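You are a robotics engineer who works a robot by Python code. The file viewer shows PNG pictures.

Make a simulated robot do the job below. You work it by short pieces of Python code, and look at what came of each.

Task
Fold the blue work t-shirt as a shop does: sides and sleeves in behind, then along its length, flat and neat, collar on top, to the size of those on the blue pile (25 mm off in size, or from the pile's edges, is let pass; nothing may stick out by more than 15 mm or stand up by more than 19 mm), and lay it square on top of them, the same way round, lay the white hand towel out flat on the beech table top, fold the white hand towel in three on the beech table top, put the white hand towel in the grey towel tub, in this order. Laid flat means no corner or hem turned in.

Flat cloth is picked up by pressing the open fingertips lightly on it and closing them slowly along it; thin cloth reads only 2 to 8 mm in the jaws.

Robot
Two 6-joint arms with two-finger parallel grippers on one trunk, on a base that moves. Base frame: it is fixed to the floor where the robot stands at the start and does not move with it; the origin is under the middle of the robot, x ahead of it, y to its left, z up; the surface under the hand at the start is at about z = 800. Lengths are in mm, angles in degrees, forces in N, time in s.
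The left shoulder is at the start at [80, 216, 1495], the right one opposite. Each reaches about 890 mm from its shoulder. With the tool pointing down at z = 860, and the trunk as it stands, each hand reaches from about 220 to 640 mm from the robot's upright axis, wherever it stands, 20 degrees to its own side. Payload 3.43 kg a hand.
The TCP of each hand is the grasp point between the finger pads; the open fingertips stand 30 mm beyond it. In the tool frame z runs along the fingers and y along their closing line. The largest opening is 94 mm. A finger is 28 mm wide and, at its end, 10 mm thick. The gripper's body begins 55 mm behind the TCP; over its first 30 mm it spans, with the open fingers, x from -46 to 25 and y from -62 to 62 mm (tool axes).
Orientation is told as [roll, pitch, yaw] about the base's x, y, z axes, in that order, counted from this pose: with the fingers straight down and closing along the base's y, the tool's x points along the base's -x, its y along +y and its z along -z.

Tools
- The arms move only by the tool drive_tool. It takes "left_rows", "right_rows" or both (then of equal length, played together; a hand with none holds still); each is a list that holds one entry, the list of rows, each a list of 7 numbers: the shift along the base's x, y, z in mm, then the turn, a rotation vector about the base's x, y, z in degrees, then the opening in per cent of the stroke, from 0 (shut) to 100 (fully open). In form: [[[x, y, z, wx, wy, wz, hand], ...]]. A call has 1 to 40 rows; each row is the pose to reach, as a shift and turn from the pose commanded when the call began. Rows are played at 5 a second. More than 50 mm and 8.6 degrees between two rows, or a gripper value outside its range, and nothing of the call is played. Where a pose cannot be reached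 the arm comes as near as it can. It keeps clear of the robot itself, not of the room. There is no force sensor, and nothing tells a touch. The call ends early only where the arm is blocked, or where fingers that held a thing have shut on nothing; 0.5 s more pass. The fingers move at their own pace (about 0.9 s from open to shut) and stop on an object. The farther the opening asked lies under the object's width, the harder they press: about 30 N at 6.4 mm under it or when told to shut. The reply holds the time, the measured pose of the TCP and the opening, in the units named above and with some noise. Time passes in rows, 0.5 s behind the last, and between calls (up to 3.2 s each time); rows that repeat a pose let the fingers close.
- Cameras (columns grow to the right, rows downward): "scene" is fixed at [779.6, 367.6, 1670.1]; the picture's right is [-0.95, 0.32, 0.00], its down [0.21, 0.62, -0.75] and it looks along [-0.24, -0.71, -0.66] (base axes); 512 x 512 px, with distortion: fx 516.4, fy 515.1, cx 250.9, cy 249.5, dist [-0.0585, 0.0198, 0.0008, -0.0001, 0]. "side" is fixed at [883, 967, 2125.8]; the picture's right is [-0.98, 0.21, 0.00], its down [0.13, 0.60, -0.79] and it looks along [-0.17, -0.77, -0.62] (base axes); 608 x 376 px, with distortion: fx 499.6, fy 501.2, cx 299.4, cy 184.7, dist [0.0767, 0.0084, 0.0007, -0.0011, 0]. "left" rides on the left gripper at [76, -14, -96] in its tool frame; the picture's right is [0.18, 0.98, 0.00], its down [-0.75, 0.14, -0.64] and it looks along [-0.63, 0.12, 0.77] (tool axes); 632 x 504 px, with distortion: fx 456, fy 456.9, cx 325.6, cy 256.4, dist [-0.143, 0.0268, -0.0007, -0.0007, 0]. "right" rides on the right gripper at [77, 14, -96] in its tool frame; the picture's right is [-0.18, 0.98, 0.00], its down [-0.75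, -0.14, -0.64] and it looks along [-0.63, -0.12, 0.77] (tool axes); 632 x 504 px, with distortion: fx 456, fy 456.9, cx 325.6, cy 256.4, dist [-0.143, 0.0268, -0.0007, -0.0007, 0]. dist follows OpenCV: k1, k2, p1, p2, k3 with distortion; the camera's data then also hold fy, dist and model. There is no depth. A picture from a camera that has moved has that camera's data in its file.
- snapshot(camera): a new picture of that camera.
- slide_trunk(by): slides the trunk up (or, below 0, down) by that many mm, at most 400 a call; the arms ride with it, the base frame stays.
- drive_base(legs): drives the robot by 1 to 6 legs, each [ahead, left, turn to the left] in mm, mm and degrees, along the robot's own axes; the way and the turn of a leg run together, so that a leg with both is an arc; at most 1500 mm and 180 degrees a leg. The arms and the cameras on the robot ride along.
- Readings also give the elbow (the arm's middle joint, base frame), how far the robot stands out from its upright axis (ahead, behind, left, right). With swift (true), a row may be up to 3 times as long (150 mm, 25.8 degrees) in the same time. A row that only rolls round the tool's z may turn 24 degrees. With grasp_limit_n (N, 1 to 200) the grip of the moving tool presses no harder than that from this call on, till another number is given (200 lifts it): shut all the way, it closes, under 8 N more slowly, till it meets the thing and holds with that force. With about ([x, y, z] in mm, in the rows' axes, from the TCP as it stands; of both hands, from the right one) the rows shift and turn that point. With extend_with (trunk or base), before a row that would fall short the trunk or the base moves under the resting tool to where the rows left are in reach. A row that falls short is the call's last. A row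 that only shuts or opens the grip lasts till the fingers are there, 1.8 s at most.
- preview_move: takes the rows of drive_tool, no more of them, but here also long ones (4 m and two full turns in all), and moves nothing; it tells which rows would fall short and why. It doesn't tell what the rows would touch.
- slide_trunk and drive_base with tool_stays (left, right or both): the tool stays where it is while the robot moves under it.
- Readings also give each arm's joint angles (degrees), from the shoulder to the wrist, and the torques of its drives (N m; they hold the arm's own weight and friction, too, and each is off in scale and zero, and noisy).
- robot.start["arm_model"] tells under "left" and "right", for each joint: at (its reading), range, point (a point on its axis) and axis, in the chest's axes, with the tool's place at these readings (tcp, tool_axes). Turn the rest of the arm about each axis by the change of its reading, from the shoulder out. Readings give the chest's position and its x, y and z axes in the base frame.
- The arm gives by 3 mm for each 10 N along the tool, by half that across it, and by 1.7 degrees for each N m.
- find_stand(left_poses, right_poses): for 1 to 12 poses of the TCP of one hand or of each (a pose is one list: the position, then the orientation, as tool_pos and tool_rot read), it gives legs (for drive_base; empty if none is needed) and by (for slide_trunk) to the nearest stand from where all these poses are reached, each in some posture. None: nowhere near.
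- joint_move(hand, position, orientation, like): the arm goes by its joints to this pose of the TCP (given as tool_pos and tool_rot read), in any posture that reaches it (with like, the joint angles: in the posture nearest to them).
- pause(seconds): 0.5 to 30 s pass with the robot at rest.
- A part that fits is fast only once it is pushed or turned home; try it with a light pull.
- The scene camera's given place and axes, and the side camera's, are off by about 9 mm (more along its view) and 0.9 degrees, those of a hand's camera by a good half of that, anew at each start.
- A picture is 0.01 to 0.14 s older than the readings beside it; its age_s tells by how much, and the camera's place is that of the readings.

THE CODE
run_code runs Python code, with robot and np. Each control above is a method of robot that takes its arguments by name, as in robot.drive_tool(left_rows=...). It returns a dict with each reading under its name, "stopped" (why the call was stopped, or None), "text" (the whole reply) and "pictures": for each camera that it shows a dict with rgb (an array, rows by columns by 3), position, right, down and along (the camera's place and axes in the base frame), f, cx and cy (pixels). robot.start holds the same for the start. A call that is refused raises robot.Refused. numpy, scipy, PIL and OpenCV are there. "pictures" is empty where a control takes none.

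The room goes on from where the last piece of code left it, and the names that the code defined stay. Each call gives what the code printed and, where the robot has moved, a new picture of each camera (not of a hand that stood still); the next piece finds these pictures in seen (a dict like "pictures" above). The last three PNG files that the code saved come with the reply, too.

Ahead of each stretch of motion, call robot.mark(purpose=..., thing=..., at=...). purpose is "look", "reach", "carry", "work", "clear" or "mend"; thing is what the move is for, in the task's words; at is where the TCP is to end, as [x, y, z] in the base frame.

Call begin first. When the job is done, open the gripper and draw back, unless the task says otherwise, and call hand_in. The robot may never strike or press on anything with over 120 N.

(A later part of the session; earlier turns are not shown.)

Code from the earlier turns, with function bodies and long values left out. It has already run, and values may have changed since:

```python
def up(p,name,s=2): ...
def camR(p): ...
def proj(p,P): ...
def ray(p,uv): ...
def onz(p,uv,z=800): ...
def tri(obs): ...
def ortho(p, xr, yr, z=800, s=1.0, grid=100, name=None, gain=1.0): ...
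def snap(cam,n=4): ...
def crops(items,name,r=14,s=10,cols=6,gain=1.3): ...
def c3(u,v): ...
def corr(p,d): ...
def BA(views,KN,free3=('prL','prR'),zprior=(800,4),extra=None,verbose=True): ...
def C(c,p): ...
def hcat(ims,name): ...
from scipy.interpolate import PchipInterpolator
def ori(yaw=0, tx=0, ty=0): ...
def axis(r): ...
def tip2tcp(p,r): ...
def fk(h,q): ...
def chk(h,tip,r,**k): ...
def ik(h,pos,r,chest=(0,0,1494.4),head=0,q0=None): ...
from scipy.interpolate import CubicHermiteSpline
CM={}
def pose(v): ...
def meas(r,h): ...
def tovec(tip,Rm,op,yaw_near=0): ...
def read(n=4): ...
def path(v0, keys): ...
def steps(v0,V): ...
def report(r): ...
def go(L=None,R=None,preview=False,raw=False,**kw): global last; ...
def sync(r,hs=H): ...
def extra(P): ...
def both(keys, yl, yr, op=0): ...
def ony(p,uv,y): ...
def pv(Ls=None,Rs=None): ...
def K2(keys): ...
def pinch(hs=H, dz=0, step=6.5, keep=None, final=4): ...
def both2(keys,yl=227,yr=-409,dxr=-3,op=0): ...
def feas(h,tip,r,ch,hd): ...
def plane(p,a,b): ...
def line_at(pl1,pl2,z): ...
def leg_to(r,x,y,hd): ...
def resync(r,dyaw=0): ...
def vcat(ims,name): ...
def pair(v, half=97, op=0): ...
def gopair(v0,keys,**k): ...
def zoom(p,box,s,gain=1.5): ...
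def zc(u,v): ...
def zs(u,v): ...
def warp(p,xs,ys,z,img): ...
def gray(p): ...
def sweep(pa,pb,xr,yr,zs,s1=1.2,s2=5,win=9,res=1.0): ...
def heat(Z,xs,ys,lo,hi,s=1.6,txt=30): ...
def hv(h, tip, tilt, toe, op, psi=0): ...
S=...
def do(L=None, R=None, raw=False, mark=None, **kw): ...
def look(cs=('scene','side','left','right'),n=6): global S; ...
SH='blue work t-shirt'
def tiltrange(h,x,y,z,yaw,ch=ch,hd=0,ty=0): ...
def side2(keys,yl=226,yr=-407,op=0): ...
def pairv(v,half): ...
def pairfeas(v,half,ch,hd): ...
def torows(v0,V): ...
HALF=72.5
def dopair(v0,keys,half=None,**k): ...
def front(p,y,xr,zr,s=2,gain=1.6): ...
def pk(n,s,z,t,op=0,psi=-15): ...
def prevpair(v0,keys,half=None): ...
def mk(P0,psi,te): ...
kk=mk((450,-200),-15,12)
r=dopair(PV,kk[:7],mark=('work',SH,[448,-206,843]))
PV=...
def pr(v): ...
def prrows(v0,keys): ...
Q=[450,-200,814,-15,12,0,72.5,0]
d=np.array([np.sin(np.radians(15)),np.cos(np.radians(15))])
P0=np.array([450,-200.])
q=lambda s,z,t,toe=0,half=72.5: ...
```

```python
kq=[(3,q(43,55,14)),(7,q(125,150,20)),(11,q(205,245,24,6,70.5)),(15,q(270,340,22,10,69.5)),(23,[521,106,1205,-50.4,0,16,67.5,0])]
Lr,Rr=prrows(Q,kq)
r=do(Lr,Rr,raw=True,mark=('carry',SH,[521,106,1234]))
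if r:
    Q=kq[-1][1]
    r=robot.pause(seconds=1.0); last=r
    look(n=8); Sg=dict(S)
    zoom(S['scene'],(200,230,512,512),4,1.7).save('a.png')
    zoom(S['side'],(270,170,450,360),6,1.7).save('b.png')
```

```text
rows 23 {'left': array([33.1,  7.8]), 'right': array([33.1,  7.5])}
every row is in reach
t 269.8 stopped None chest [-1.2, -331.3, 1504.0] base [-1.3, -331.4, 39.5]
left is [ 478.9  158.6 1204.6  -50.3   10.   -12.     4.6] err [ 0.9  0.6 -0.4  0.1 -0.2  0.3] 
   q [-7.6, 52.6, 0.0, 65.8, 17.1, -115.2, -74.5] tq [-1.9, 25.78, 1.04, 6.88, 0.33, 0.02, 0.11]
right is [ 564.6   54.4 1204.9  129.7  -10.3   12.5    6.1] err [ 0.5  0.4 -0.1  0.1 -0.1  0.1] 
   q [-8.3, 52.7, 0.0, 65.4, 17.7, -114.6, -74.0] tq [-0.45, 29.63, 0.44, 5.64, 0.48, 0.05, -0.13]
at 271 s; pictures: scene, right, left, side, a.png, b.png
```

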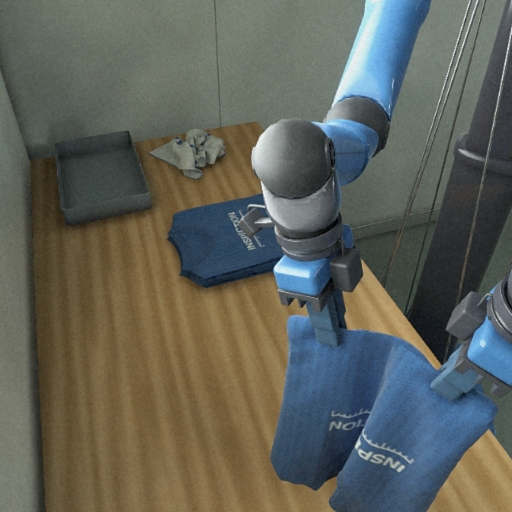

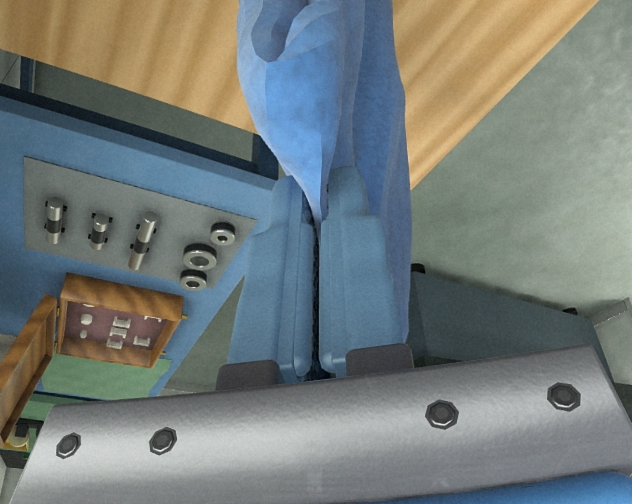

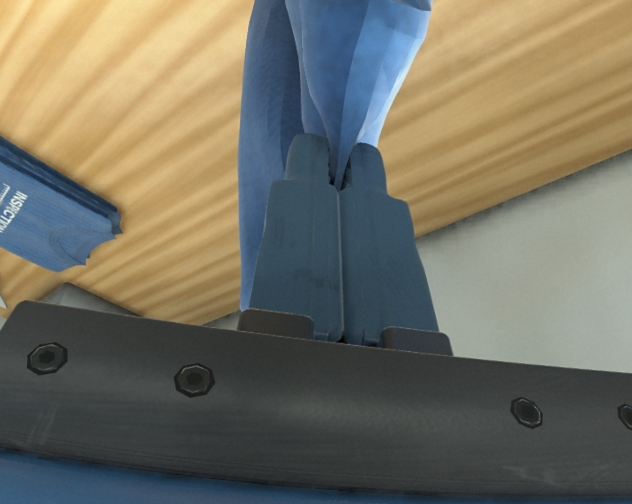

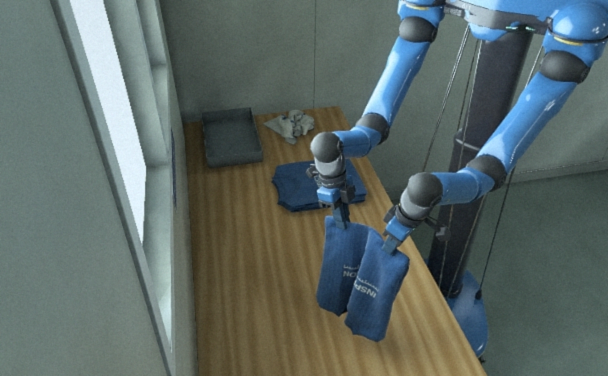

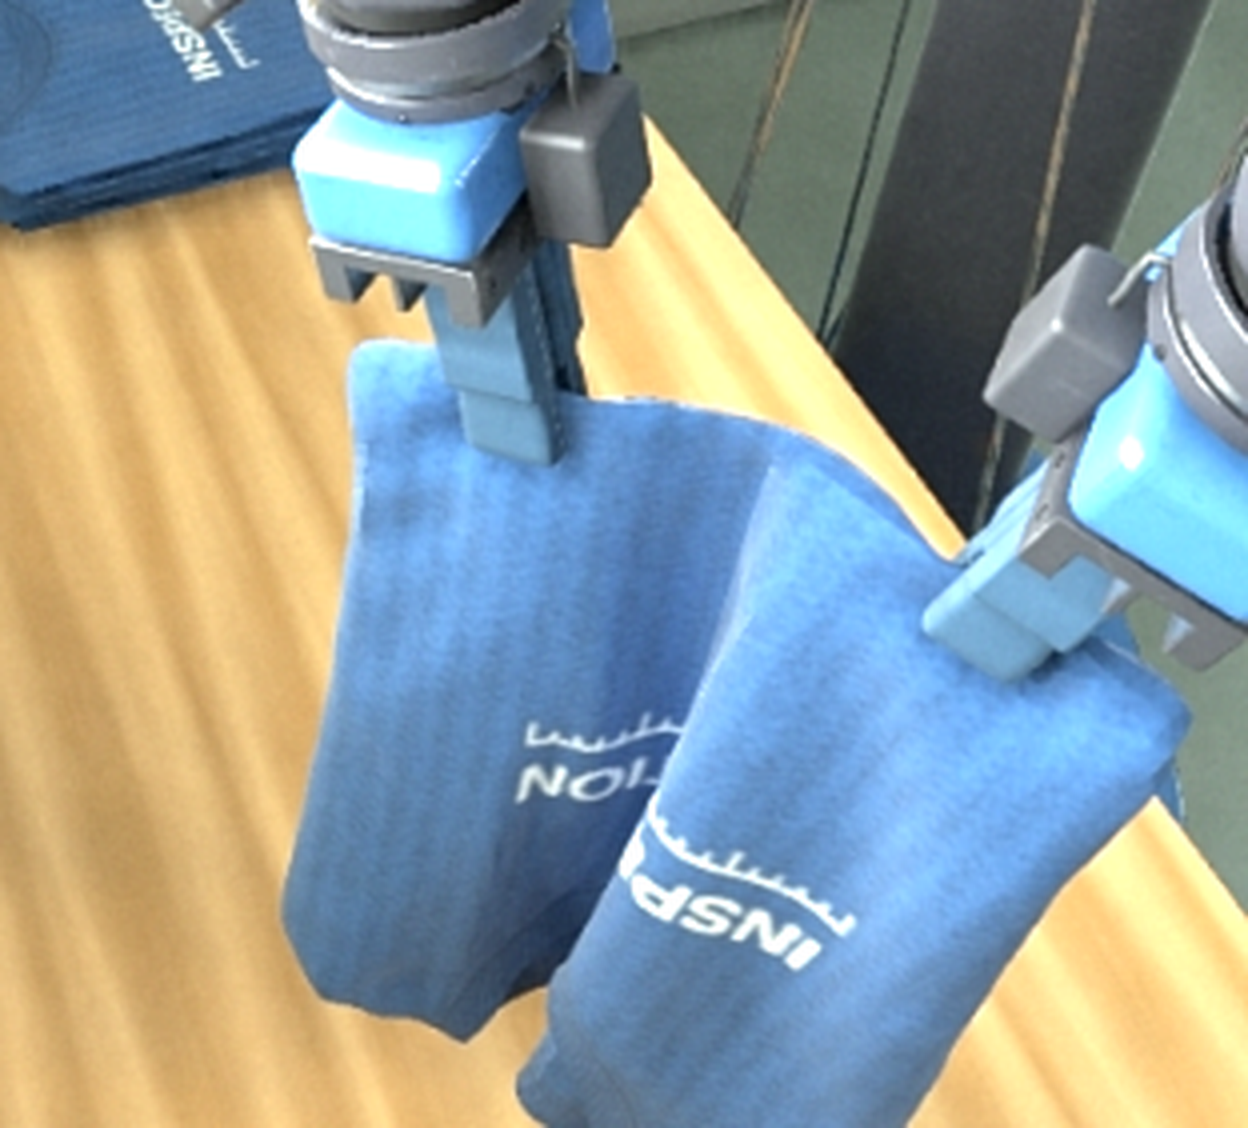

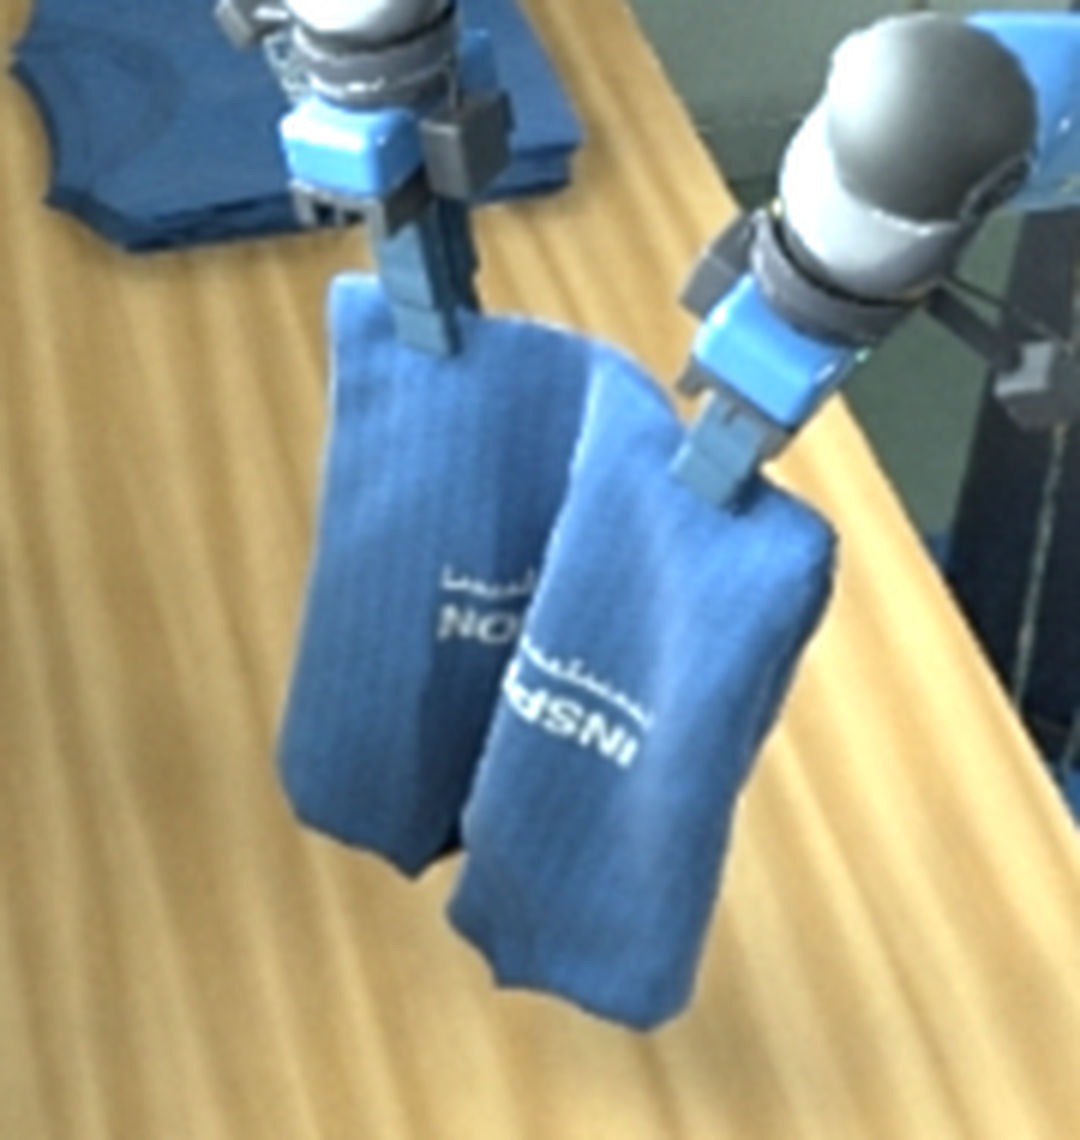

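```python
kq=[(8,q(335,392,18,2,72)),(11,q(345,330,27)),(13,q(303,290,29)),(16,q(215,232,26)),(20,q(125,148,20)),(24,q(43,52,12)),(27,q(2,14,8))]
Lr,Rr=prrows(Q,kq)
r=do(Lr,Rr,raw=True,mark=('mend',SH,[449,-202,843]))
if r:
    Q=kq[-1][1]
    look(n=8)
    ortho(S['scene'],(250,750),(-350,200),z=815,s=1.8,name='a.png',gain=1.6,grid=50)
    ortho(S['side'],(250,750),(-350,250),z=815,s=1.8,name='b.png',gain=1.7,grid=50)
```

```text
rows 27 {'left': array([36. ,  7.8]), 'right': array([36. ,  7.2])}
every row is in reach
t 277.0 stopped None chest [-2.5, -331.5, 1504.2] base [-1.3, -331.4, 39.6]
left is [ 380.2 -178.9  815.8  -14.7    1.8    7.8    4.6] err [-0.3  0.4  1.8  0.3 -0.2  0.1] 
   q [-51.6, 22.0, 0.0, 49.9, -8.4, -71.9, 0.0] tq [-1.78, 16.3, 1.08, 5.55, 0.37, -0.18, 0.08]
right is [ 520.6 -216.   816.1  164.9    2.1    8.3    5.3] err [ 0.1  0.9  2.1 -0.1  0.1  0.6] 
   q [7.5, 4.8, 0.0, 74.1, 6.2, -72.7, -134.4] tq [-0.36, 9.32, 0.34, 3.76, -0.42, -0.35, -0.04]
at 277 s; pictures: scene, right, left, side, a.png, b.png
```

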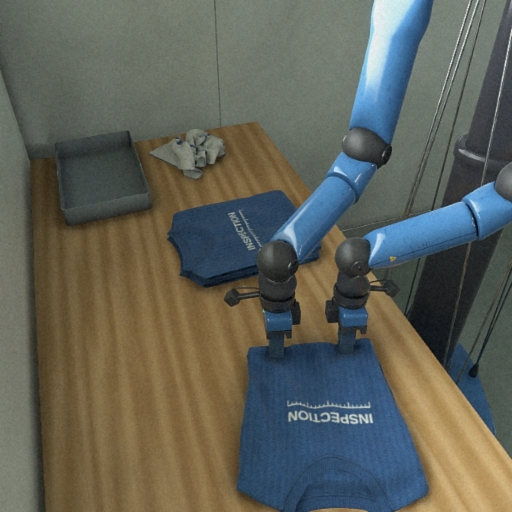

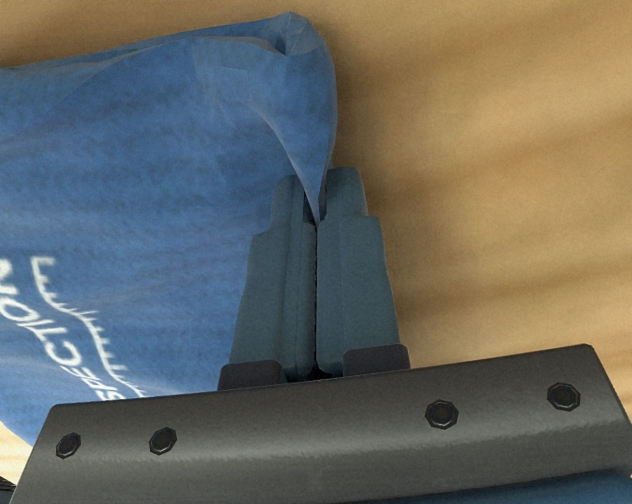

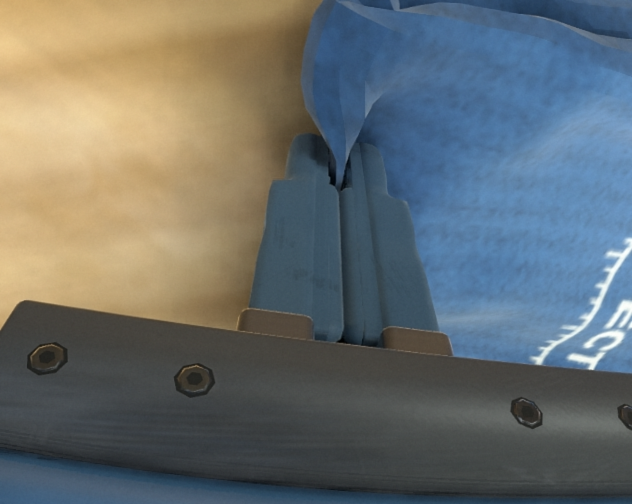

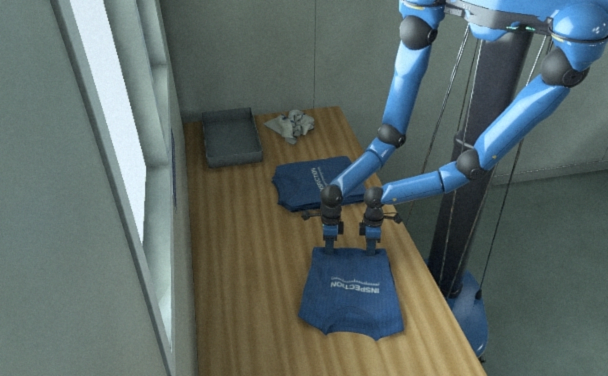

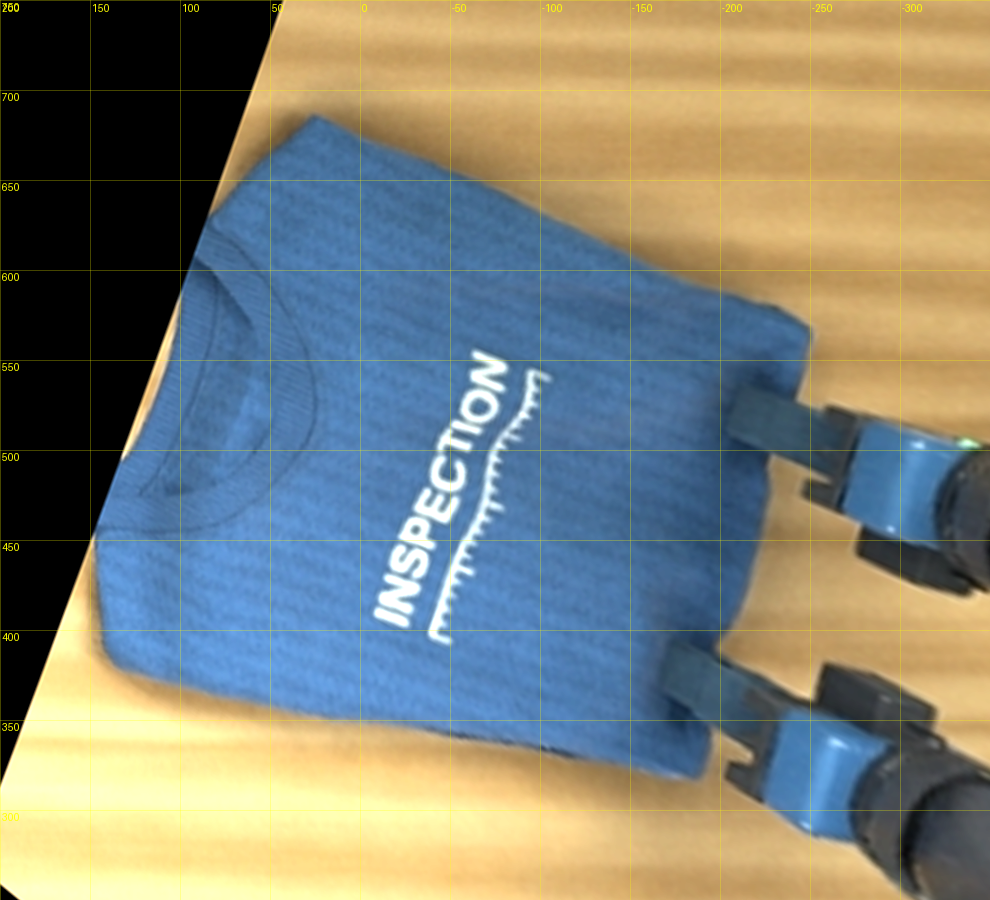

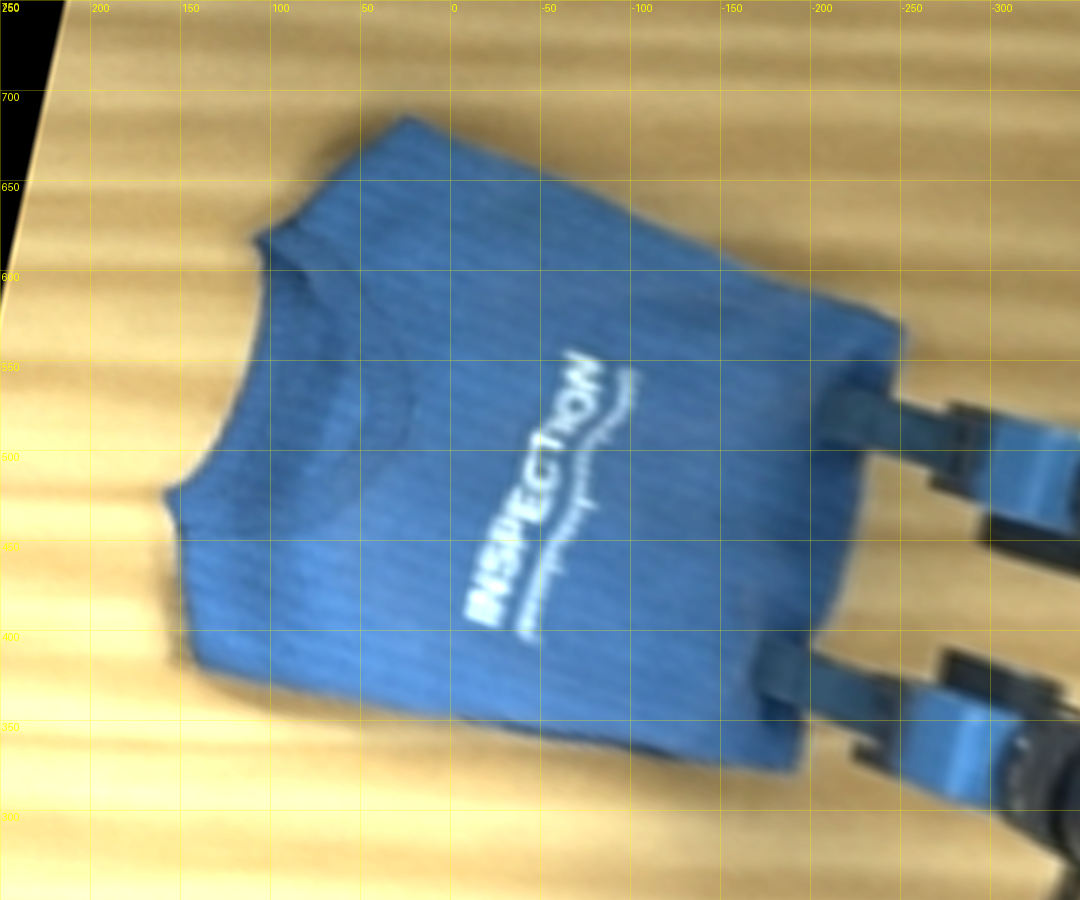

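```python
print([ (j['range']) for j in robot.start['arm_model']['right']['joints']] if 'joints' in robot.start['arm_model']['right'] else robot.start['arm_model']['right'].keys())
kq=[(3,q(4,18,8)[:7]+[30]),(5,q(-6,50,8)[:7]+[38]),(8,q(10,110,10)[:7]+[40])]
Lr,Rr=prrows(Q,kq)
r=do(Lr,Rr,raw=True,mark=('clear',SH,[452,-190,940]))
if r:
    look(('scene','side'),n=8)
    ortho(S['scene'],(250,750),(-350,200),z=815,s=1.8,name='a.png',gain=1.6,grid=50)
    ortho(S['side'],(250,750),(-350,250),z=815,s=1.8,name='b.png',gain=1.7,grid=50)
```

```text
dict_keys(['at', 'range', 'point', 'axis', 'slides', 'tcp', 'tool_axes'])
rows 8 {'left': array([25.9,  1. ]), 'right': array([25.9,  1. ])}
every row is in reach
t 284.4 stopped None chest [-1.3, -332.0, 1504.0] base [-1.3, -331.4, 39.5]
left is [ 381.8 -171.4  910.7  -14.8    2.3    9.5   41. ] err [-0.8  0.1  0.7  0.2 -0.3 -0.1] 
   q [-51.5, 16.9, 0.0, 75.1, -9.8, -91.7, -3.1] tq [-1.83, 17.66, 1.13, 6.49, -0.22, -0.01, 0.14]
right is [ 522.5 -209.6  910.8  164.8    2.5    9.7   38.2] err [-0.1 -0.5  0.8 -0.2 -0.1  0. ] 
   q [7.3, 2.4, 0.0, 94.0, 6.8, -89.2, -132.3] tq [-0.37, 13.49, 0.37, 5.4, 0.25, 0.15, -0.13]
at 284 s; pictures: scene, right, left, side, a.png, b.png
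```

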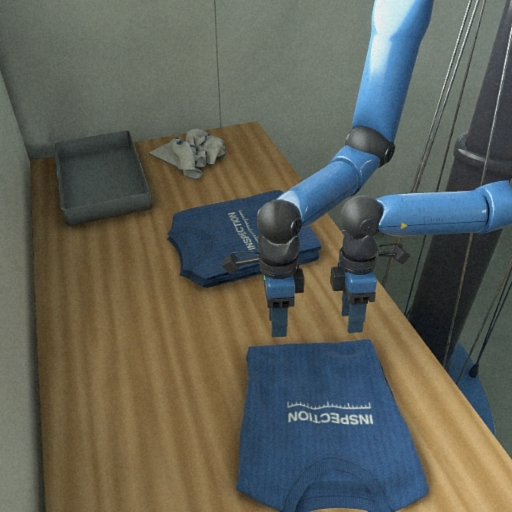

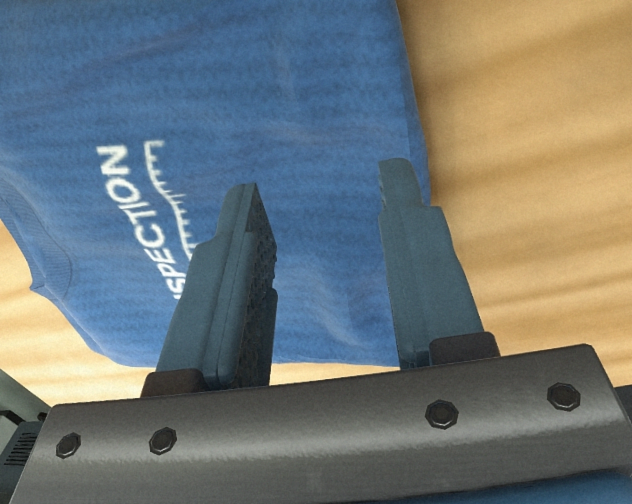

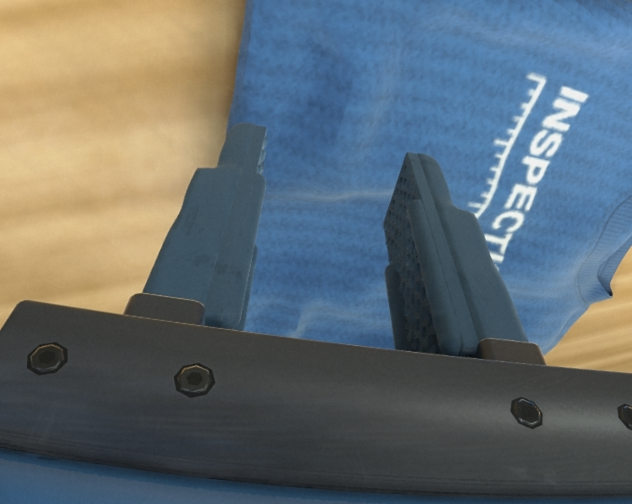

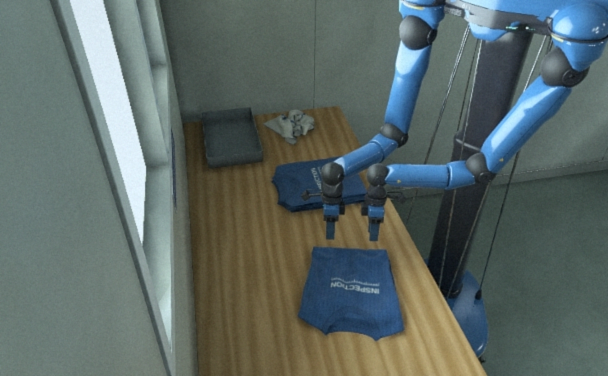

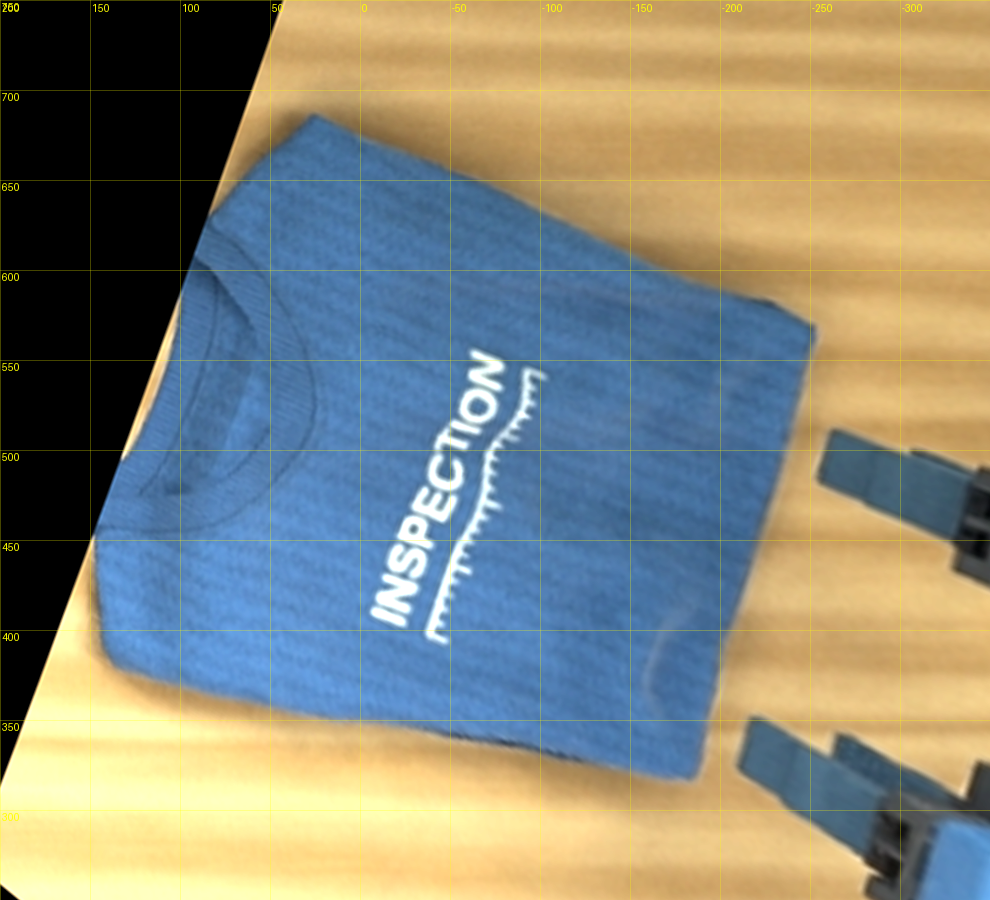

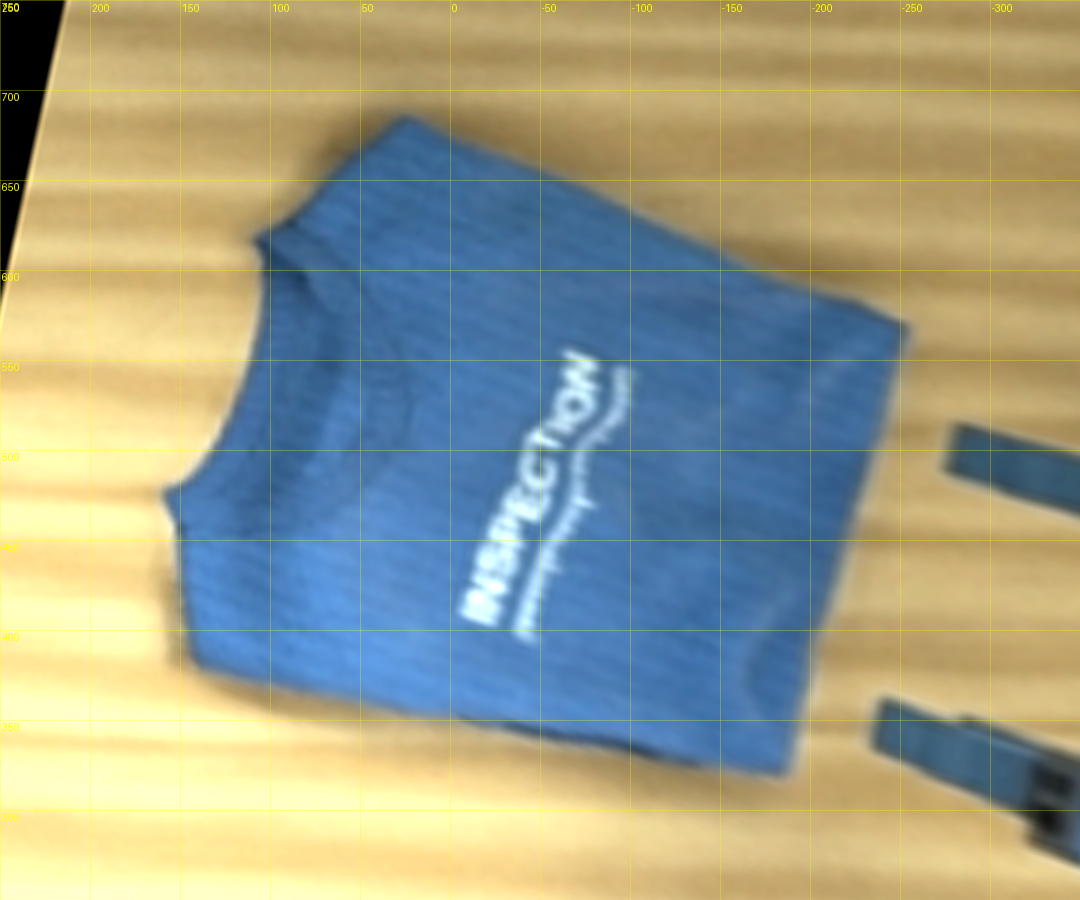

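```python
print(robot.start['arm_model']['right']['range'])
h0=last['robot x, y, heading'][2]
robot.mark(purpose='mend',thing=SH,at=[458,150,832])
r=robot.drive_base(legs=[leg_to(last,-2,-62,0)]); print(r['stopped'])
r=robot.pause(seconds=0.5); last=r; resync(r,r['robot x, y, heading'][2]-h0)
Lk=[(7,[440,20,915,-80,6,0,38]),(14,[456,160,862,-100,0,0,38])]
Rk=[(14,[440,-190,925,-105,6,0,44])]
r=do(Lk,Rk,swift=True)
if r:
    look(('scene','left'))
    ortho(S['left'],(320,560),(20,260),z=810,s=4,name='a.png',gain=1.2,grid=20)
```

```text
[[-107.0, 107.0], [-66.0, 124.0], [0.0, 0.0], [2.0, 147.0], [-164.0, 164.0], [-115.0, 115.0], [-172.0, 172.0]]
None
{'left': array([ 395.6, -180.5,  910.6,  -54. ,    7.8,    5.9,   40. ]), 'right': array([ 480.7, -298.3,  910.6,  125.6,    8.1,    5.9,   40. ])}
rows 14 {'left': array([39.8,  5. ]), 'right': array([12.7, 24.5])}
every row is in reach
t 290.7 stopped None chest [-2.8, -62.3, 1504.0] base [0.5, -62.3, 0.4]
left is [455.7 160.4 862.3 -99.7   0.1  -0.   38.1] err [-0.3  0.4  0.3  0.3  0.1 -0. ] 
   q [0.7, 4.2, 0.0, 83.9, 0.1, -88.0, -100.7] tq [-2.06, 12.36, 1.05, 6.98, -0.04, -0.04, 0.16]
right is [ 440.1 -189.7  924.8 -105.     6.     0.1   44.4] err [ 0.1  0.3 -0.2  0.   0.   0.1] 
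   q [-14.2, -1.3, 0.0, 101.1, -1.4, -93.9, 119.3] tq [-0.7, 12.07, 0.25, 5.79, -0.11, 0.14, -0.16]
at 291 s; pictures: scene, right, left, side, a.png
```

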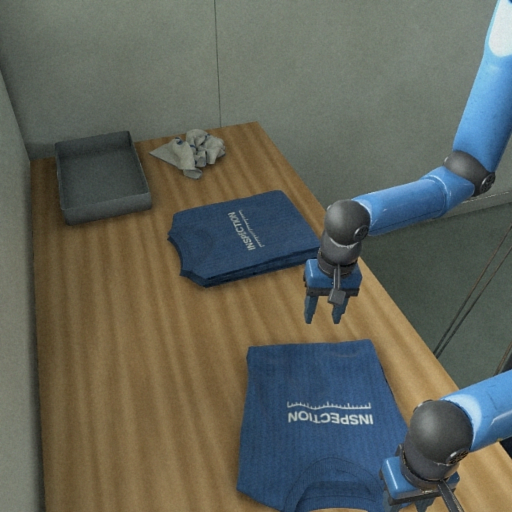

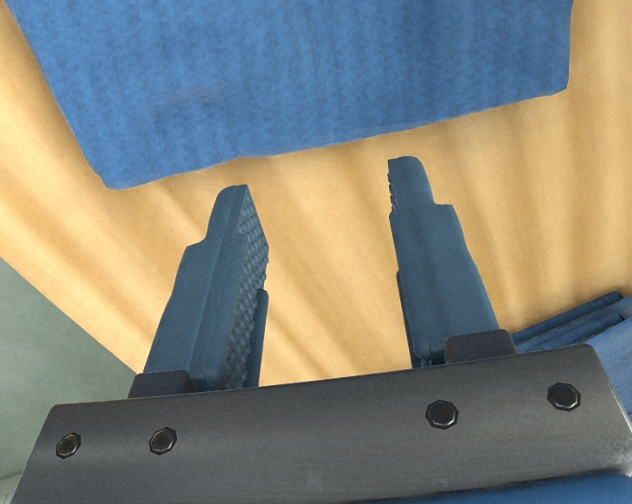

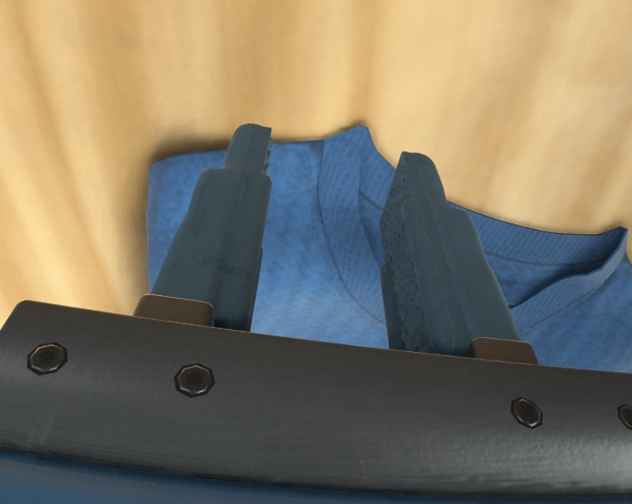

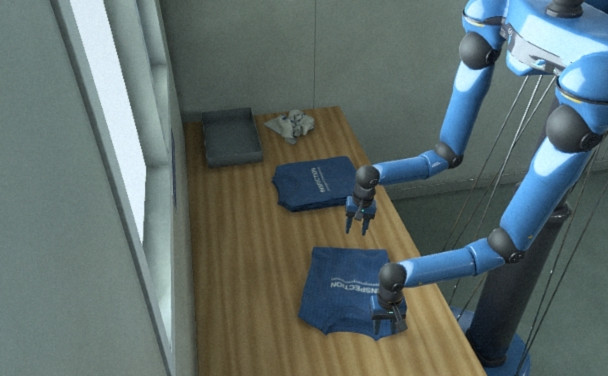

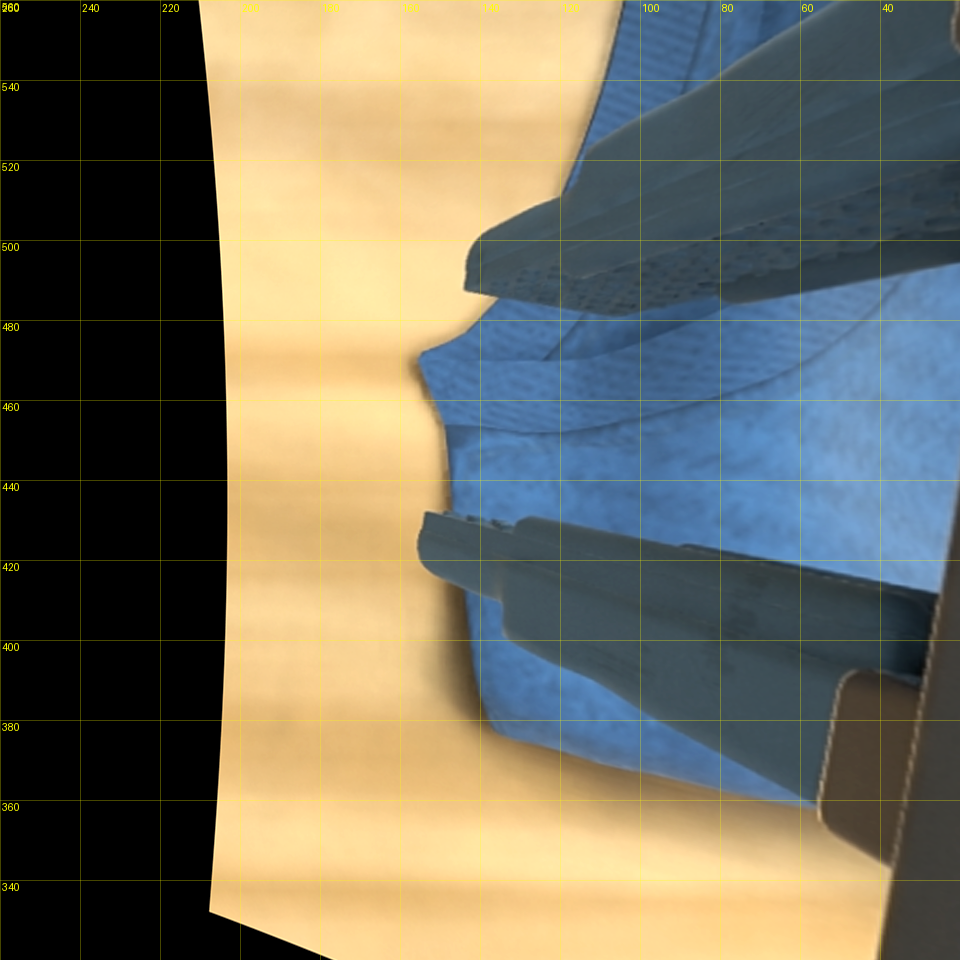

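```python
r=do([(4,[455,144,808,-100,0,0,38]),(6,[455,144,800,-100,0,0,38])],None,mark=('mend',SH,[455,144,830]))
r=pinch(['left'])
if r['left_grip_width']>1.5:
    r=do([(2,[462,155,815,-102,0,0,0]),(6,[488,194,812,-106,0,0,0]),(7,[489,196,806,-106,0,0,0]),(10,[489,196,807,-106,0,0,32]),(12,[480,192,838,-96,0,0,40]),(14,[462,182,856,-86,0,0,44])],None,mark=('mend',SH,[489,196,836]))
look(('scene','left'))
ortho(S['left'],(320,560),(40,280),z=805,s=4,name='a.png',gain=1.2,grid=20)
```

```text
rows 6 {'left': array([19.,  0.])}
every row is in reach
t 292.2 stopped None chest [-3.6, -62.3, 1504.2] base [0.5, -62.2, 0.4]
left is [ 454.9  143.8  802.3 -100.2    0.1   -0.1   37.9] err [-0.1 -0.2  2.3 -0.2  0.1 -0.1] 
   q [-1.8, 6.8, 0.0, 69.4, 0.1, -76.1, -98.7] tq [-1.62, 12.51, 1.19, 4.81, 0.22, 0.2, 0.06]
right is [ 439.6 -189.7  925.1 -104.9    6.1    0.1   44.4] err [-0.4  0.3  0.1  0.1  0.1  0.1] 
   q [-14.2, -1.3, 0.0, 101.1, -1.4, -93.9, 119.3] tq [-0.35, 11.5, 0.56, 5.72, 0.01, 0.15, -0.1]
t 300.1 stopped None chest [-3.3, -62.4, 1504.0] base [0.5, -62.2, 0.4]
left is [ 455.6  143.6  802.3 -100.2    0.2   -0.2    3.7] err [ 0.6 -0.4  2.3 -0.2  0.2 -0.2] 
   q [-1.7, 6.8, 0.0, 69.4, 0.3, -76.1, -98.8] tq [-1.76, 11.52, 1.13, 4.8, -0.01, -0.04, 0.11]
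right is [ 439.8 -189.7  925.  -104.9    6.1    0.1   44.4] err [-0.2  0.3 -0.   0.1  0.1  0.1] 
   q [-14.2, -1.3, 0.0, 101.1, -1.4, -93.9, 119.3] tq [-0.83, 11.31, 0.08, 5.85, -0.04, 0.09, -0.1]
rows 14 {'left': array([19.3,  6.3])}
every row is in reach
t 303.5 stopped None chest [-2.8, -62.2, 1504.0] base [0.5, -62.3, 0.4]
left is [461.2 182.5 856.2 -85.8   0.1   0.2  43.7] err [-0.8  0.5  0.2  0.2  0.1  0.2] 
   q [3.8, 5.4, 0.0, 81.2, -0.2, -86.6, -89.9] tq [-1.62, 13.97, 1.06, 6.44, 0.1, -0.02, 0.06]
right is [ 440.1 -189.7  924.9 -104.9    6.     0.2   44.4] err [ 0.1  0.3 -0.1  0.1  0.   0.2] 
   q [-14.2, -1.3, 0.0, 101.1, -1.4, -93.9, 119.3] tq [-0.61, 11.14, 0.45, 5.99, -0.03, 0.07, -0.1]
at 304 s; pictures: scene, left, side, a.png
```

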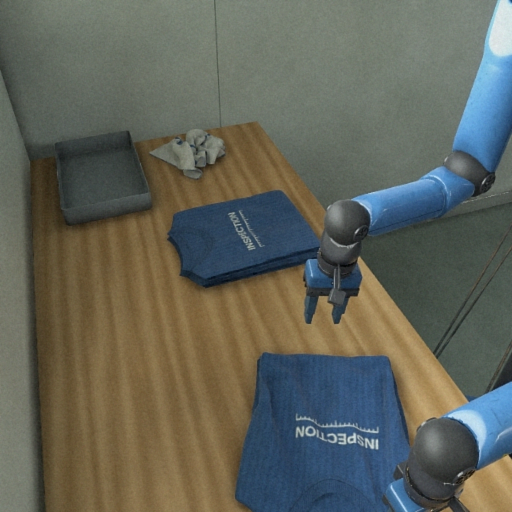

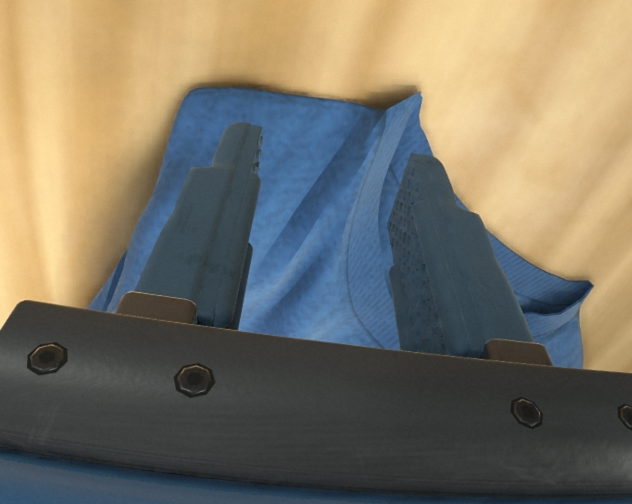

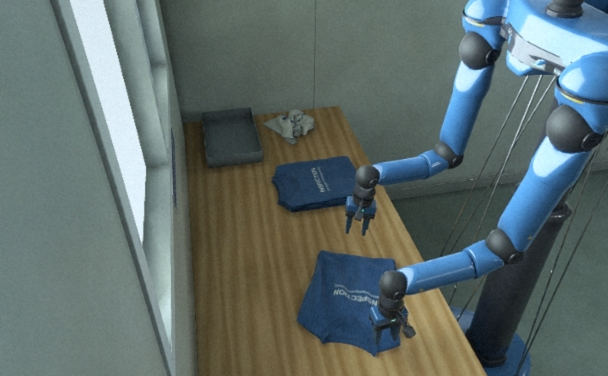

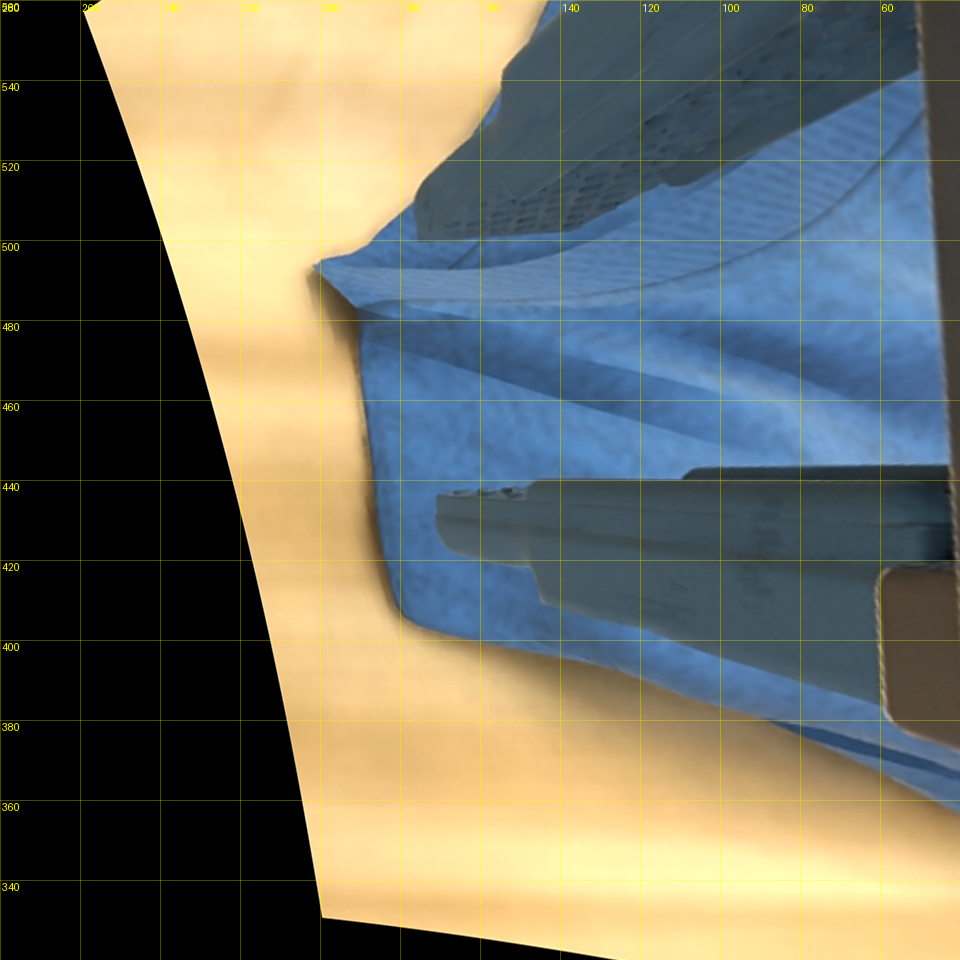

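```python
r=do([(4,[445,179.5,809,-105,0,0,33]),(6,[445,179.5,800,-105,0,0,33])],None,mark=('reach',SH,[445,180,830]))
r=pinch(['left'],step=6)
if r['left_grip_width']>1.5:
    r=do([(3,[455,180,850,-104,2,0,0]),(8,[520,178,945,-100,8,0,0])],None,mark=('mend',SH,[516,178,975]))
look()
zoom(S['scene'],(220,290,512,512),4,1.6).save('a.png')
zoom(S['side'],(280,220,450,376),6,1.6).save('b.png')
```

```text
rows 6 {'left': array([16.8,  6.5])}
every row is in reach
t 305.0 stopped None chest [-3.9, -62.6, 1504.2] base [0.5, -62.3, 0.4]
left is [ 445.2  179.3  803.  -104.8   -0.1    0.1   33. ] err [ 0.2 -0.2  3.   0.2 -0.1  0.1] 
   q [3.6, 5.4, 0.0, 71.3, -0.1, -76.8, -108.7] tq [-1.58, 11.95, 1.15, 4.58, 0.1, 0.2, 0.1]
right is [ 439.4 -189.9  925.1 -104.9    6.1    0.1   44.4] err [-0.6  0.1  0.1  0.1  0.1  0.1] 
   q [-14.2, -1.3, 0.0, 101.1, -1.4, -93.9, 119.3] tq [-0.61, 11.4, 0.25, 5.57, -0.01, 0.11, -0.1]
t 312.3 stopped None chest [-3.3, -62.5, 1504.0] base [0.5, -62.3, 0.4]
left is [ 446.   179.7  802.9 -105.2    0.1   -0.2    5.3] err [ 1.   0.2  2.9 -0.2  0.1 -0.2] 
   q [3.9, 5.3, 0.0, 71.5, 0.3, -76.6, -109.5] tq [-1.49, 11.1, 1.11, 4.81, -0.11, 0.03, 0.13]
right is [ 439.8 -189.8  925.  -104.9    6.1    0.1   44.4] err [-0.2  0.2 -0.   0.1  0.1  0.1] 
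   q [-14.2, -1.3, 0.0, 101.1, -1.4, -93.9, 119.3] tq [-0.57, 11.21, 0.47, 5.79, -0.03, 0.12, -0.1]
rows 8 {'left': array([29.5,  1.9])}
every row is in reach
t 314.3 stopped None chest [-2.3, -62.2, 1504.0] base [0.5, -62.3, 0.4]
left is [ 519.7  177.8  945.  -100.     7.8   -0.1    5.1] err [-0.3 -0.2 -0.   0.  -0.2 -0.1] 
   q [3.1, 9.0, 0.0, 92.3, 0.6, -93.5, -103.3] tq [-1.17, 15.21, 1.08, 6.83, 0.03, 0.09, 0.09]
right is [ 440.4 -189.6  924.8 -104.9    6.     0.2   44.4] err [ 0.4  0.4 -0.2  0.1  0.   0.2] 
   q [-14.2, -1.3, 0.0, 101.1, -1.4, -93.9, 119.3] tq [-0.62, 11.21, 0.43, 5.89, -0.01, 0.07, -0.09]
at 314 s; pictures: scene, left, side, a.png, b.png
```

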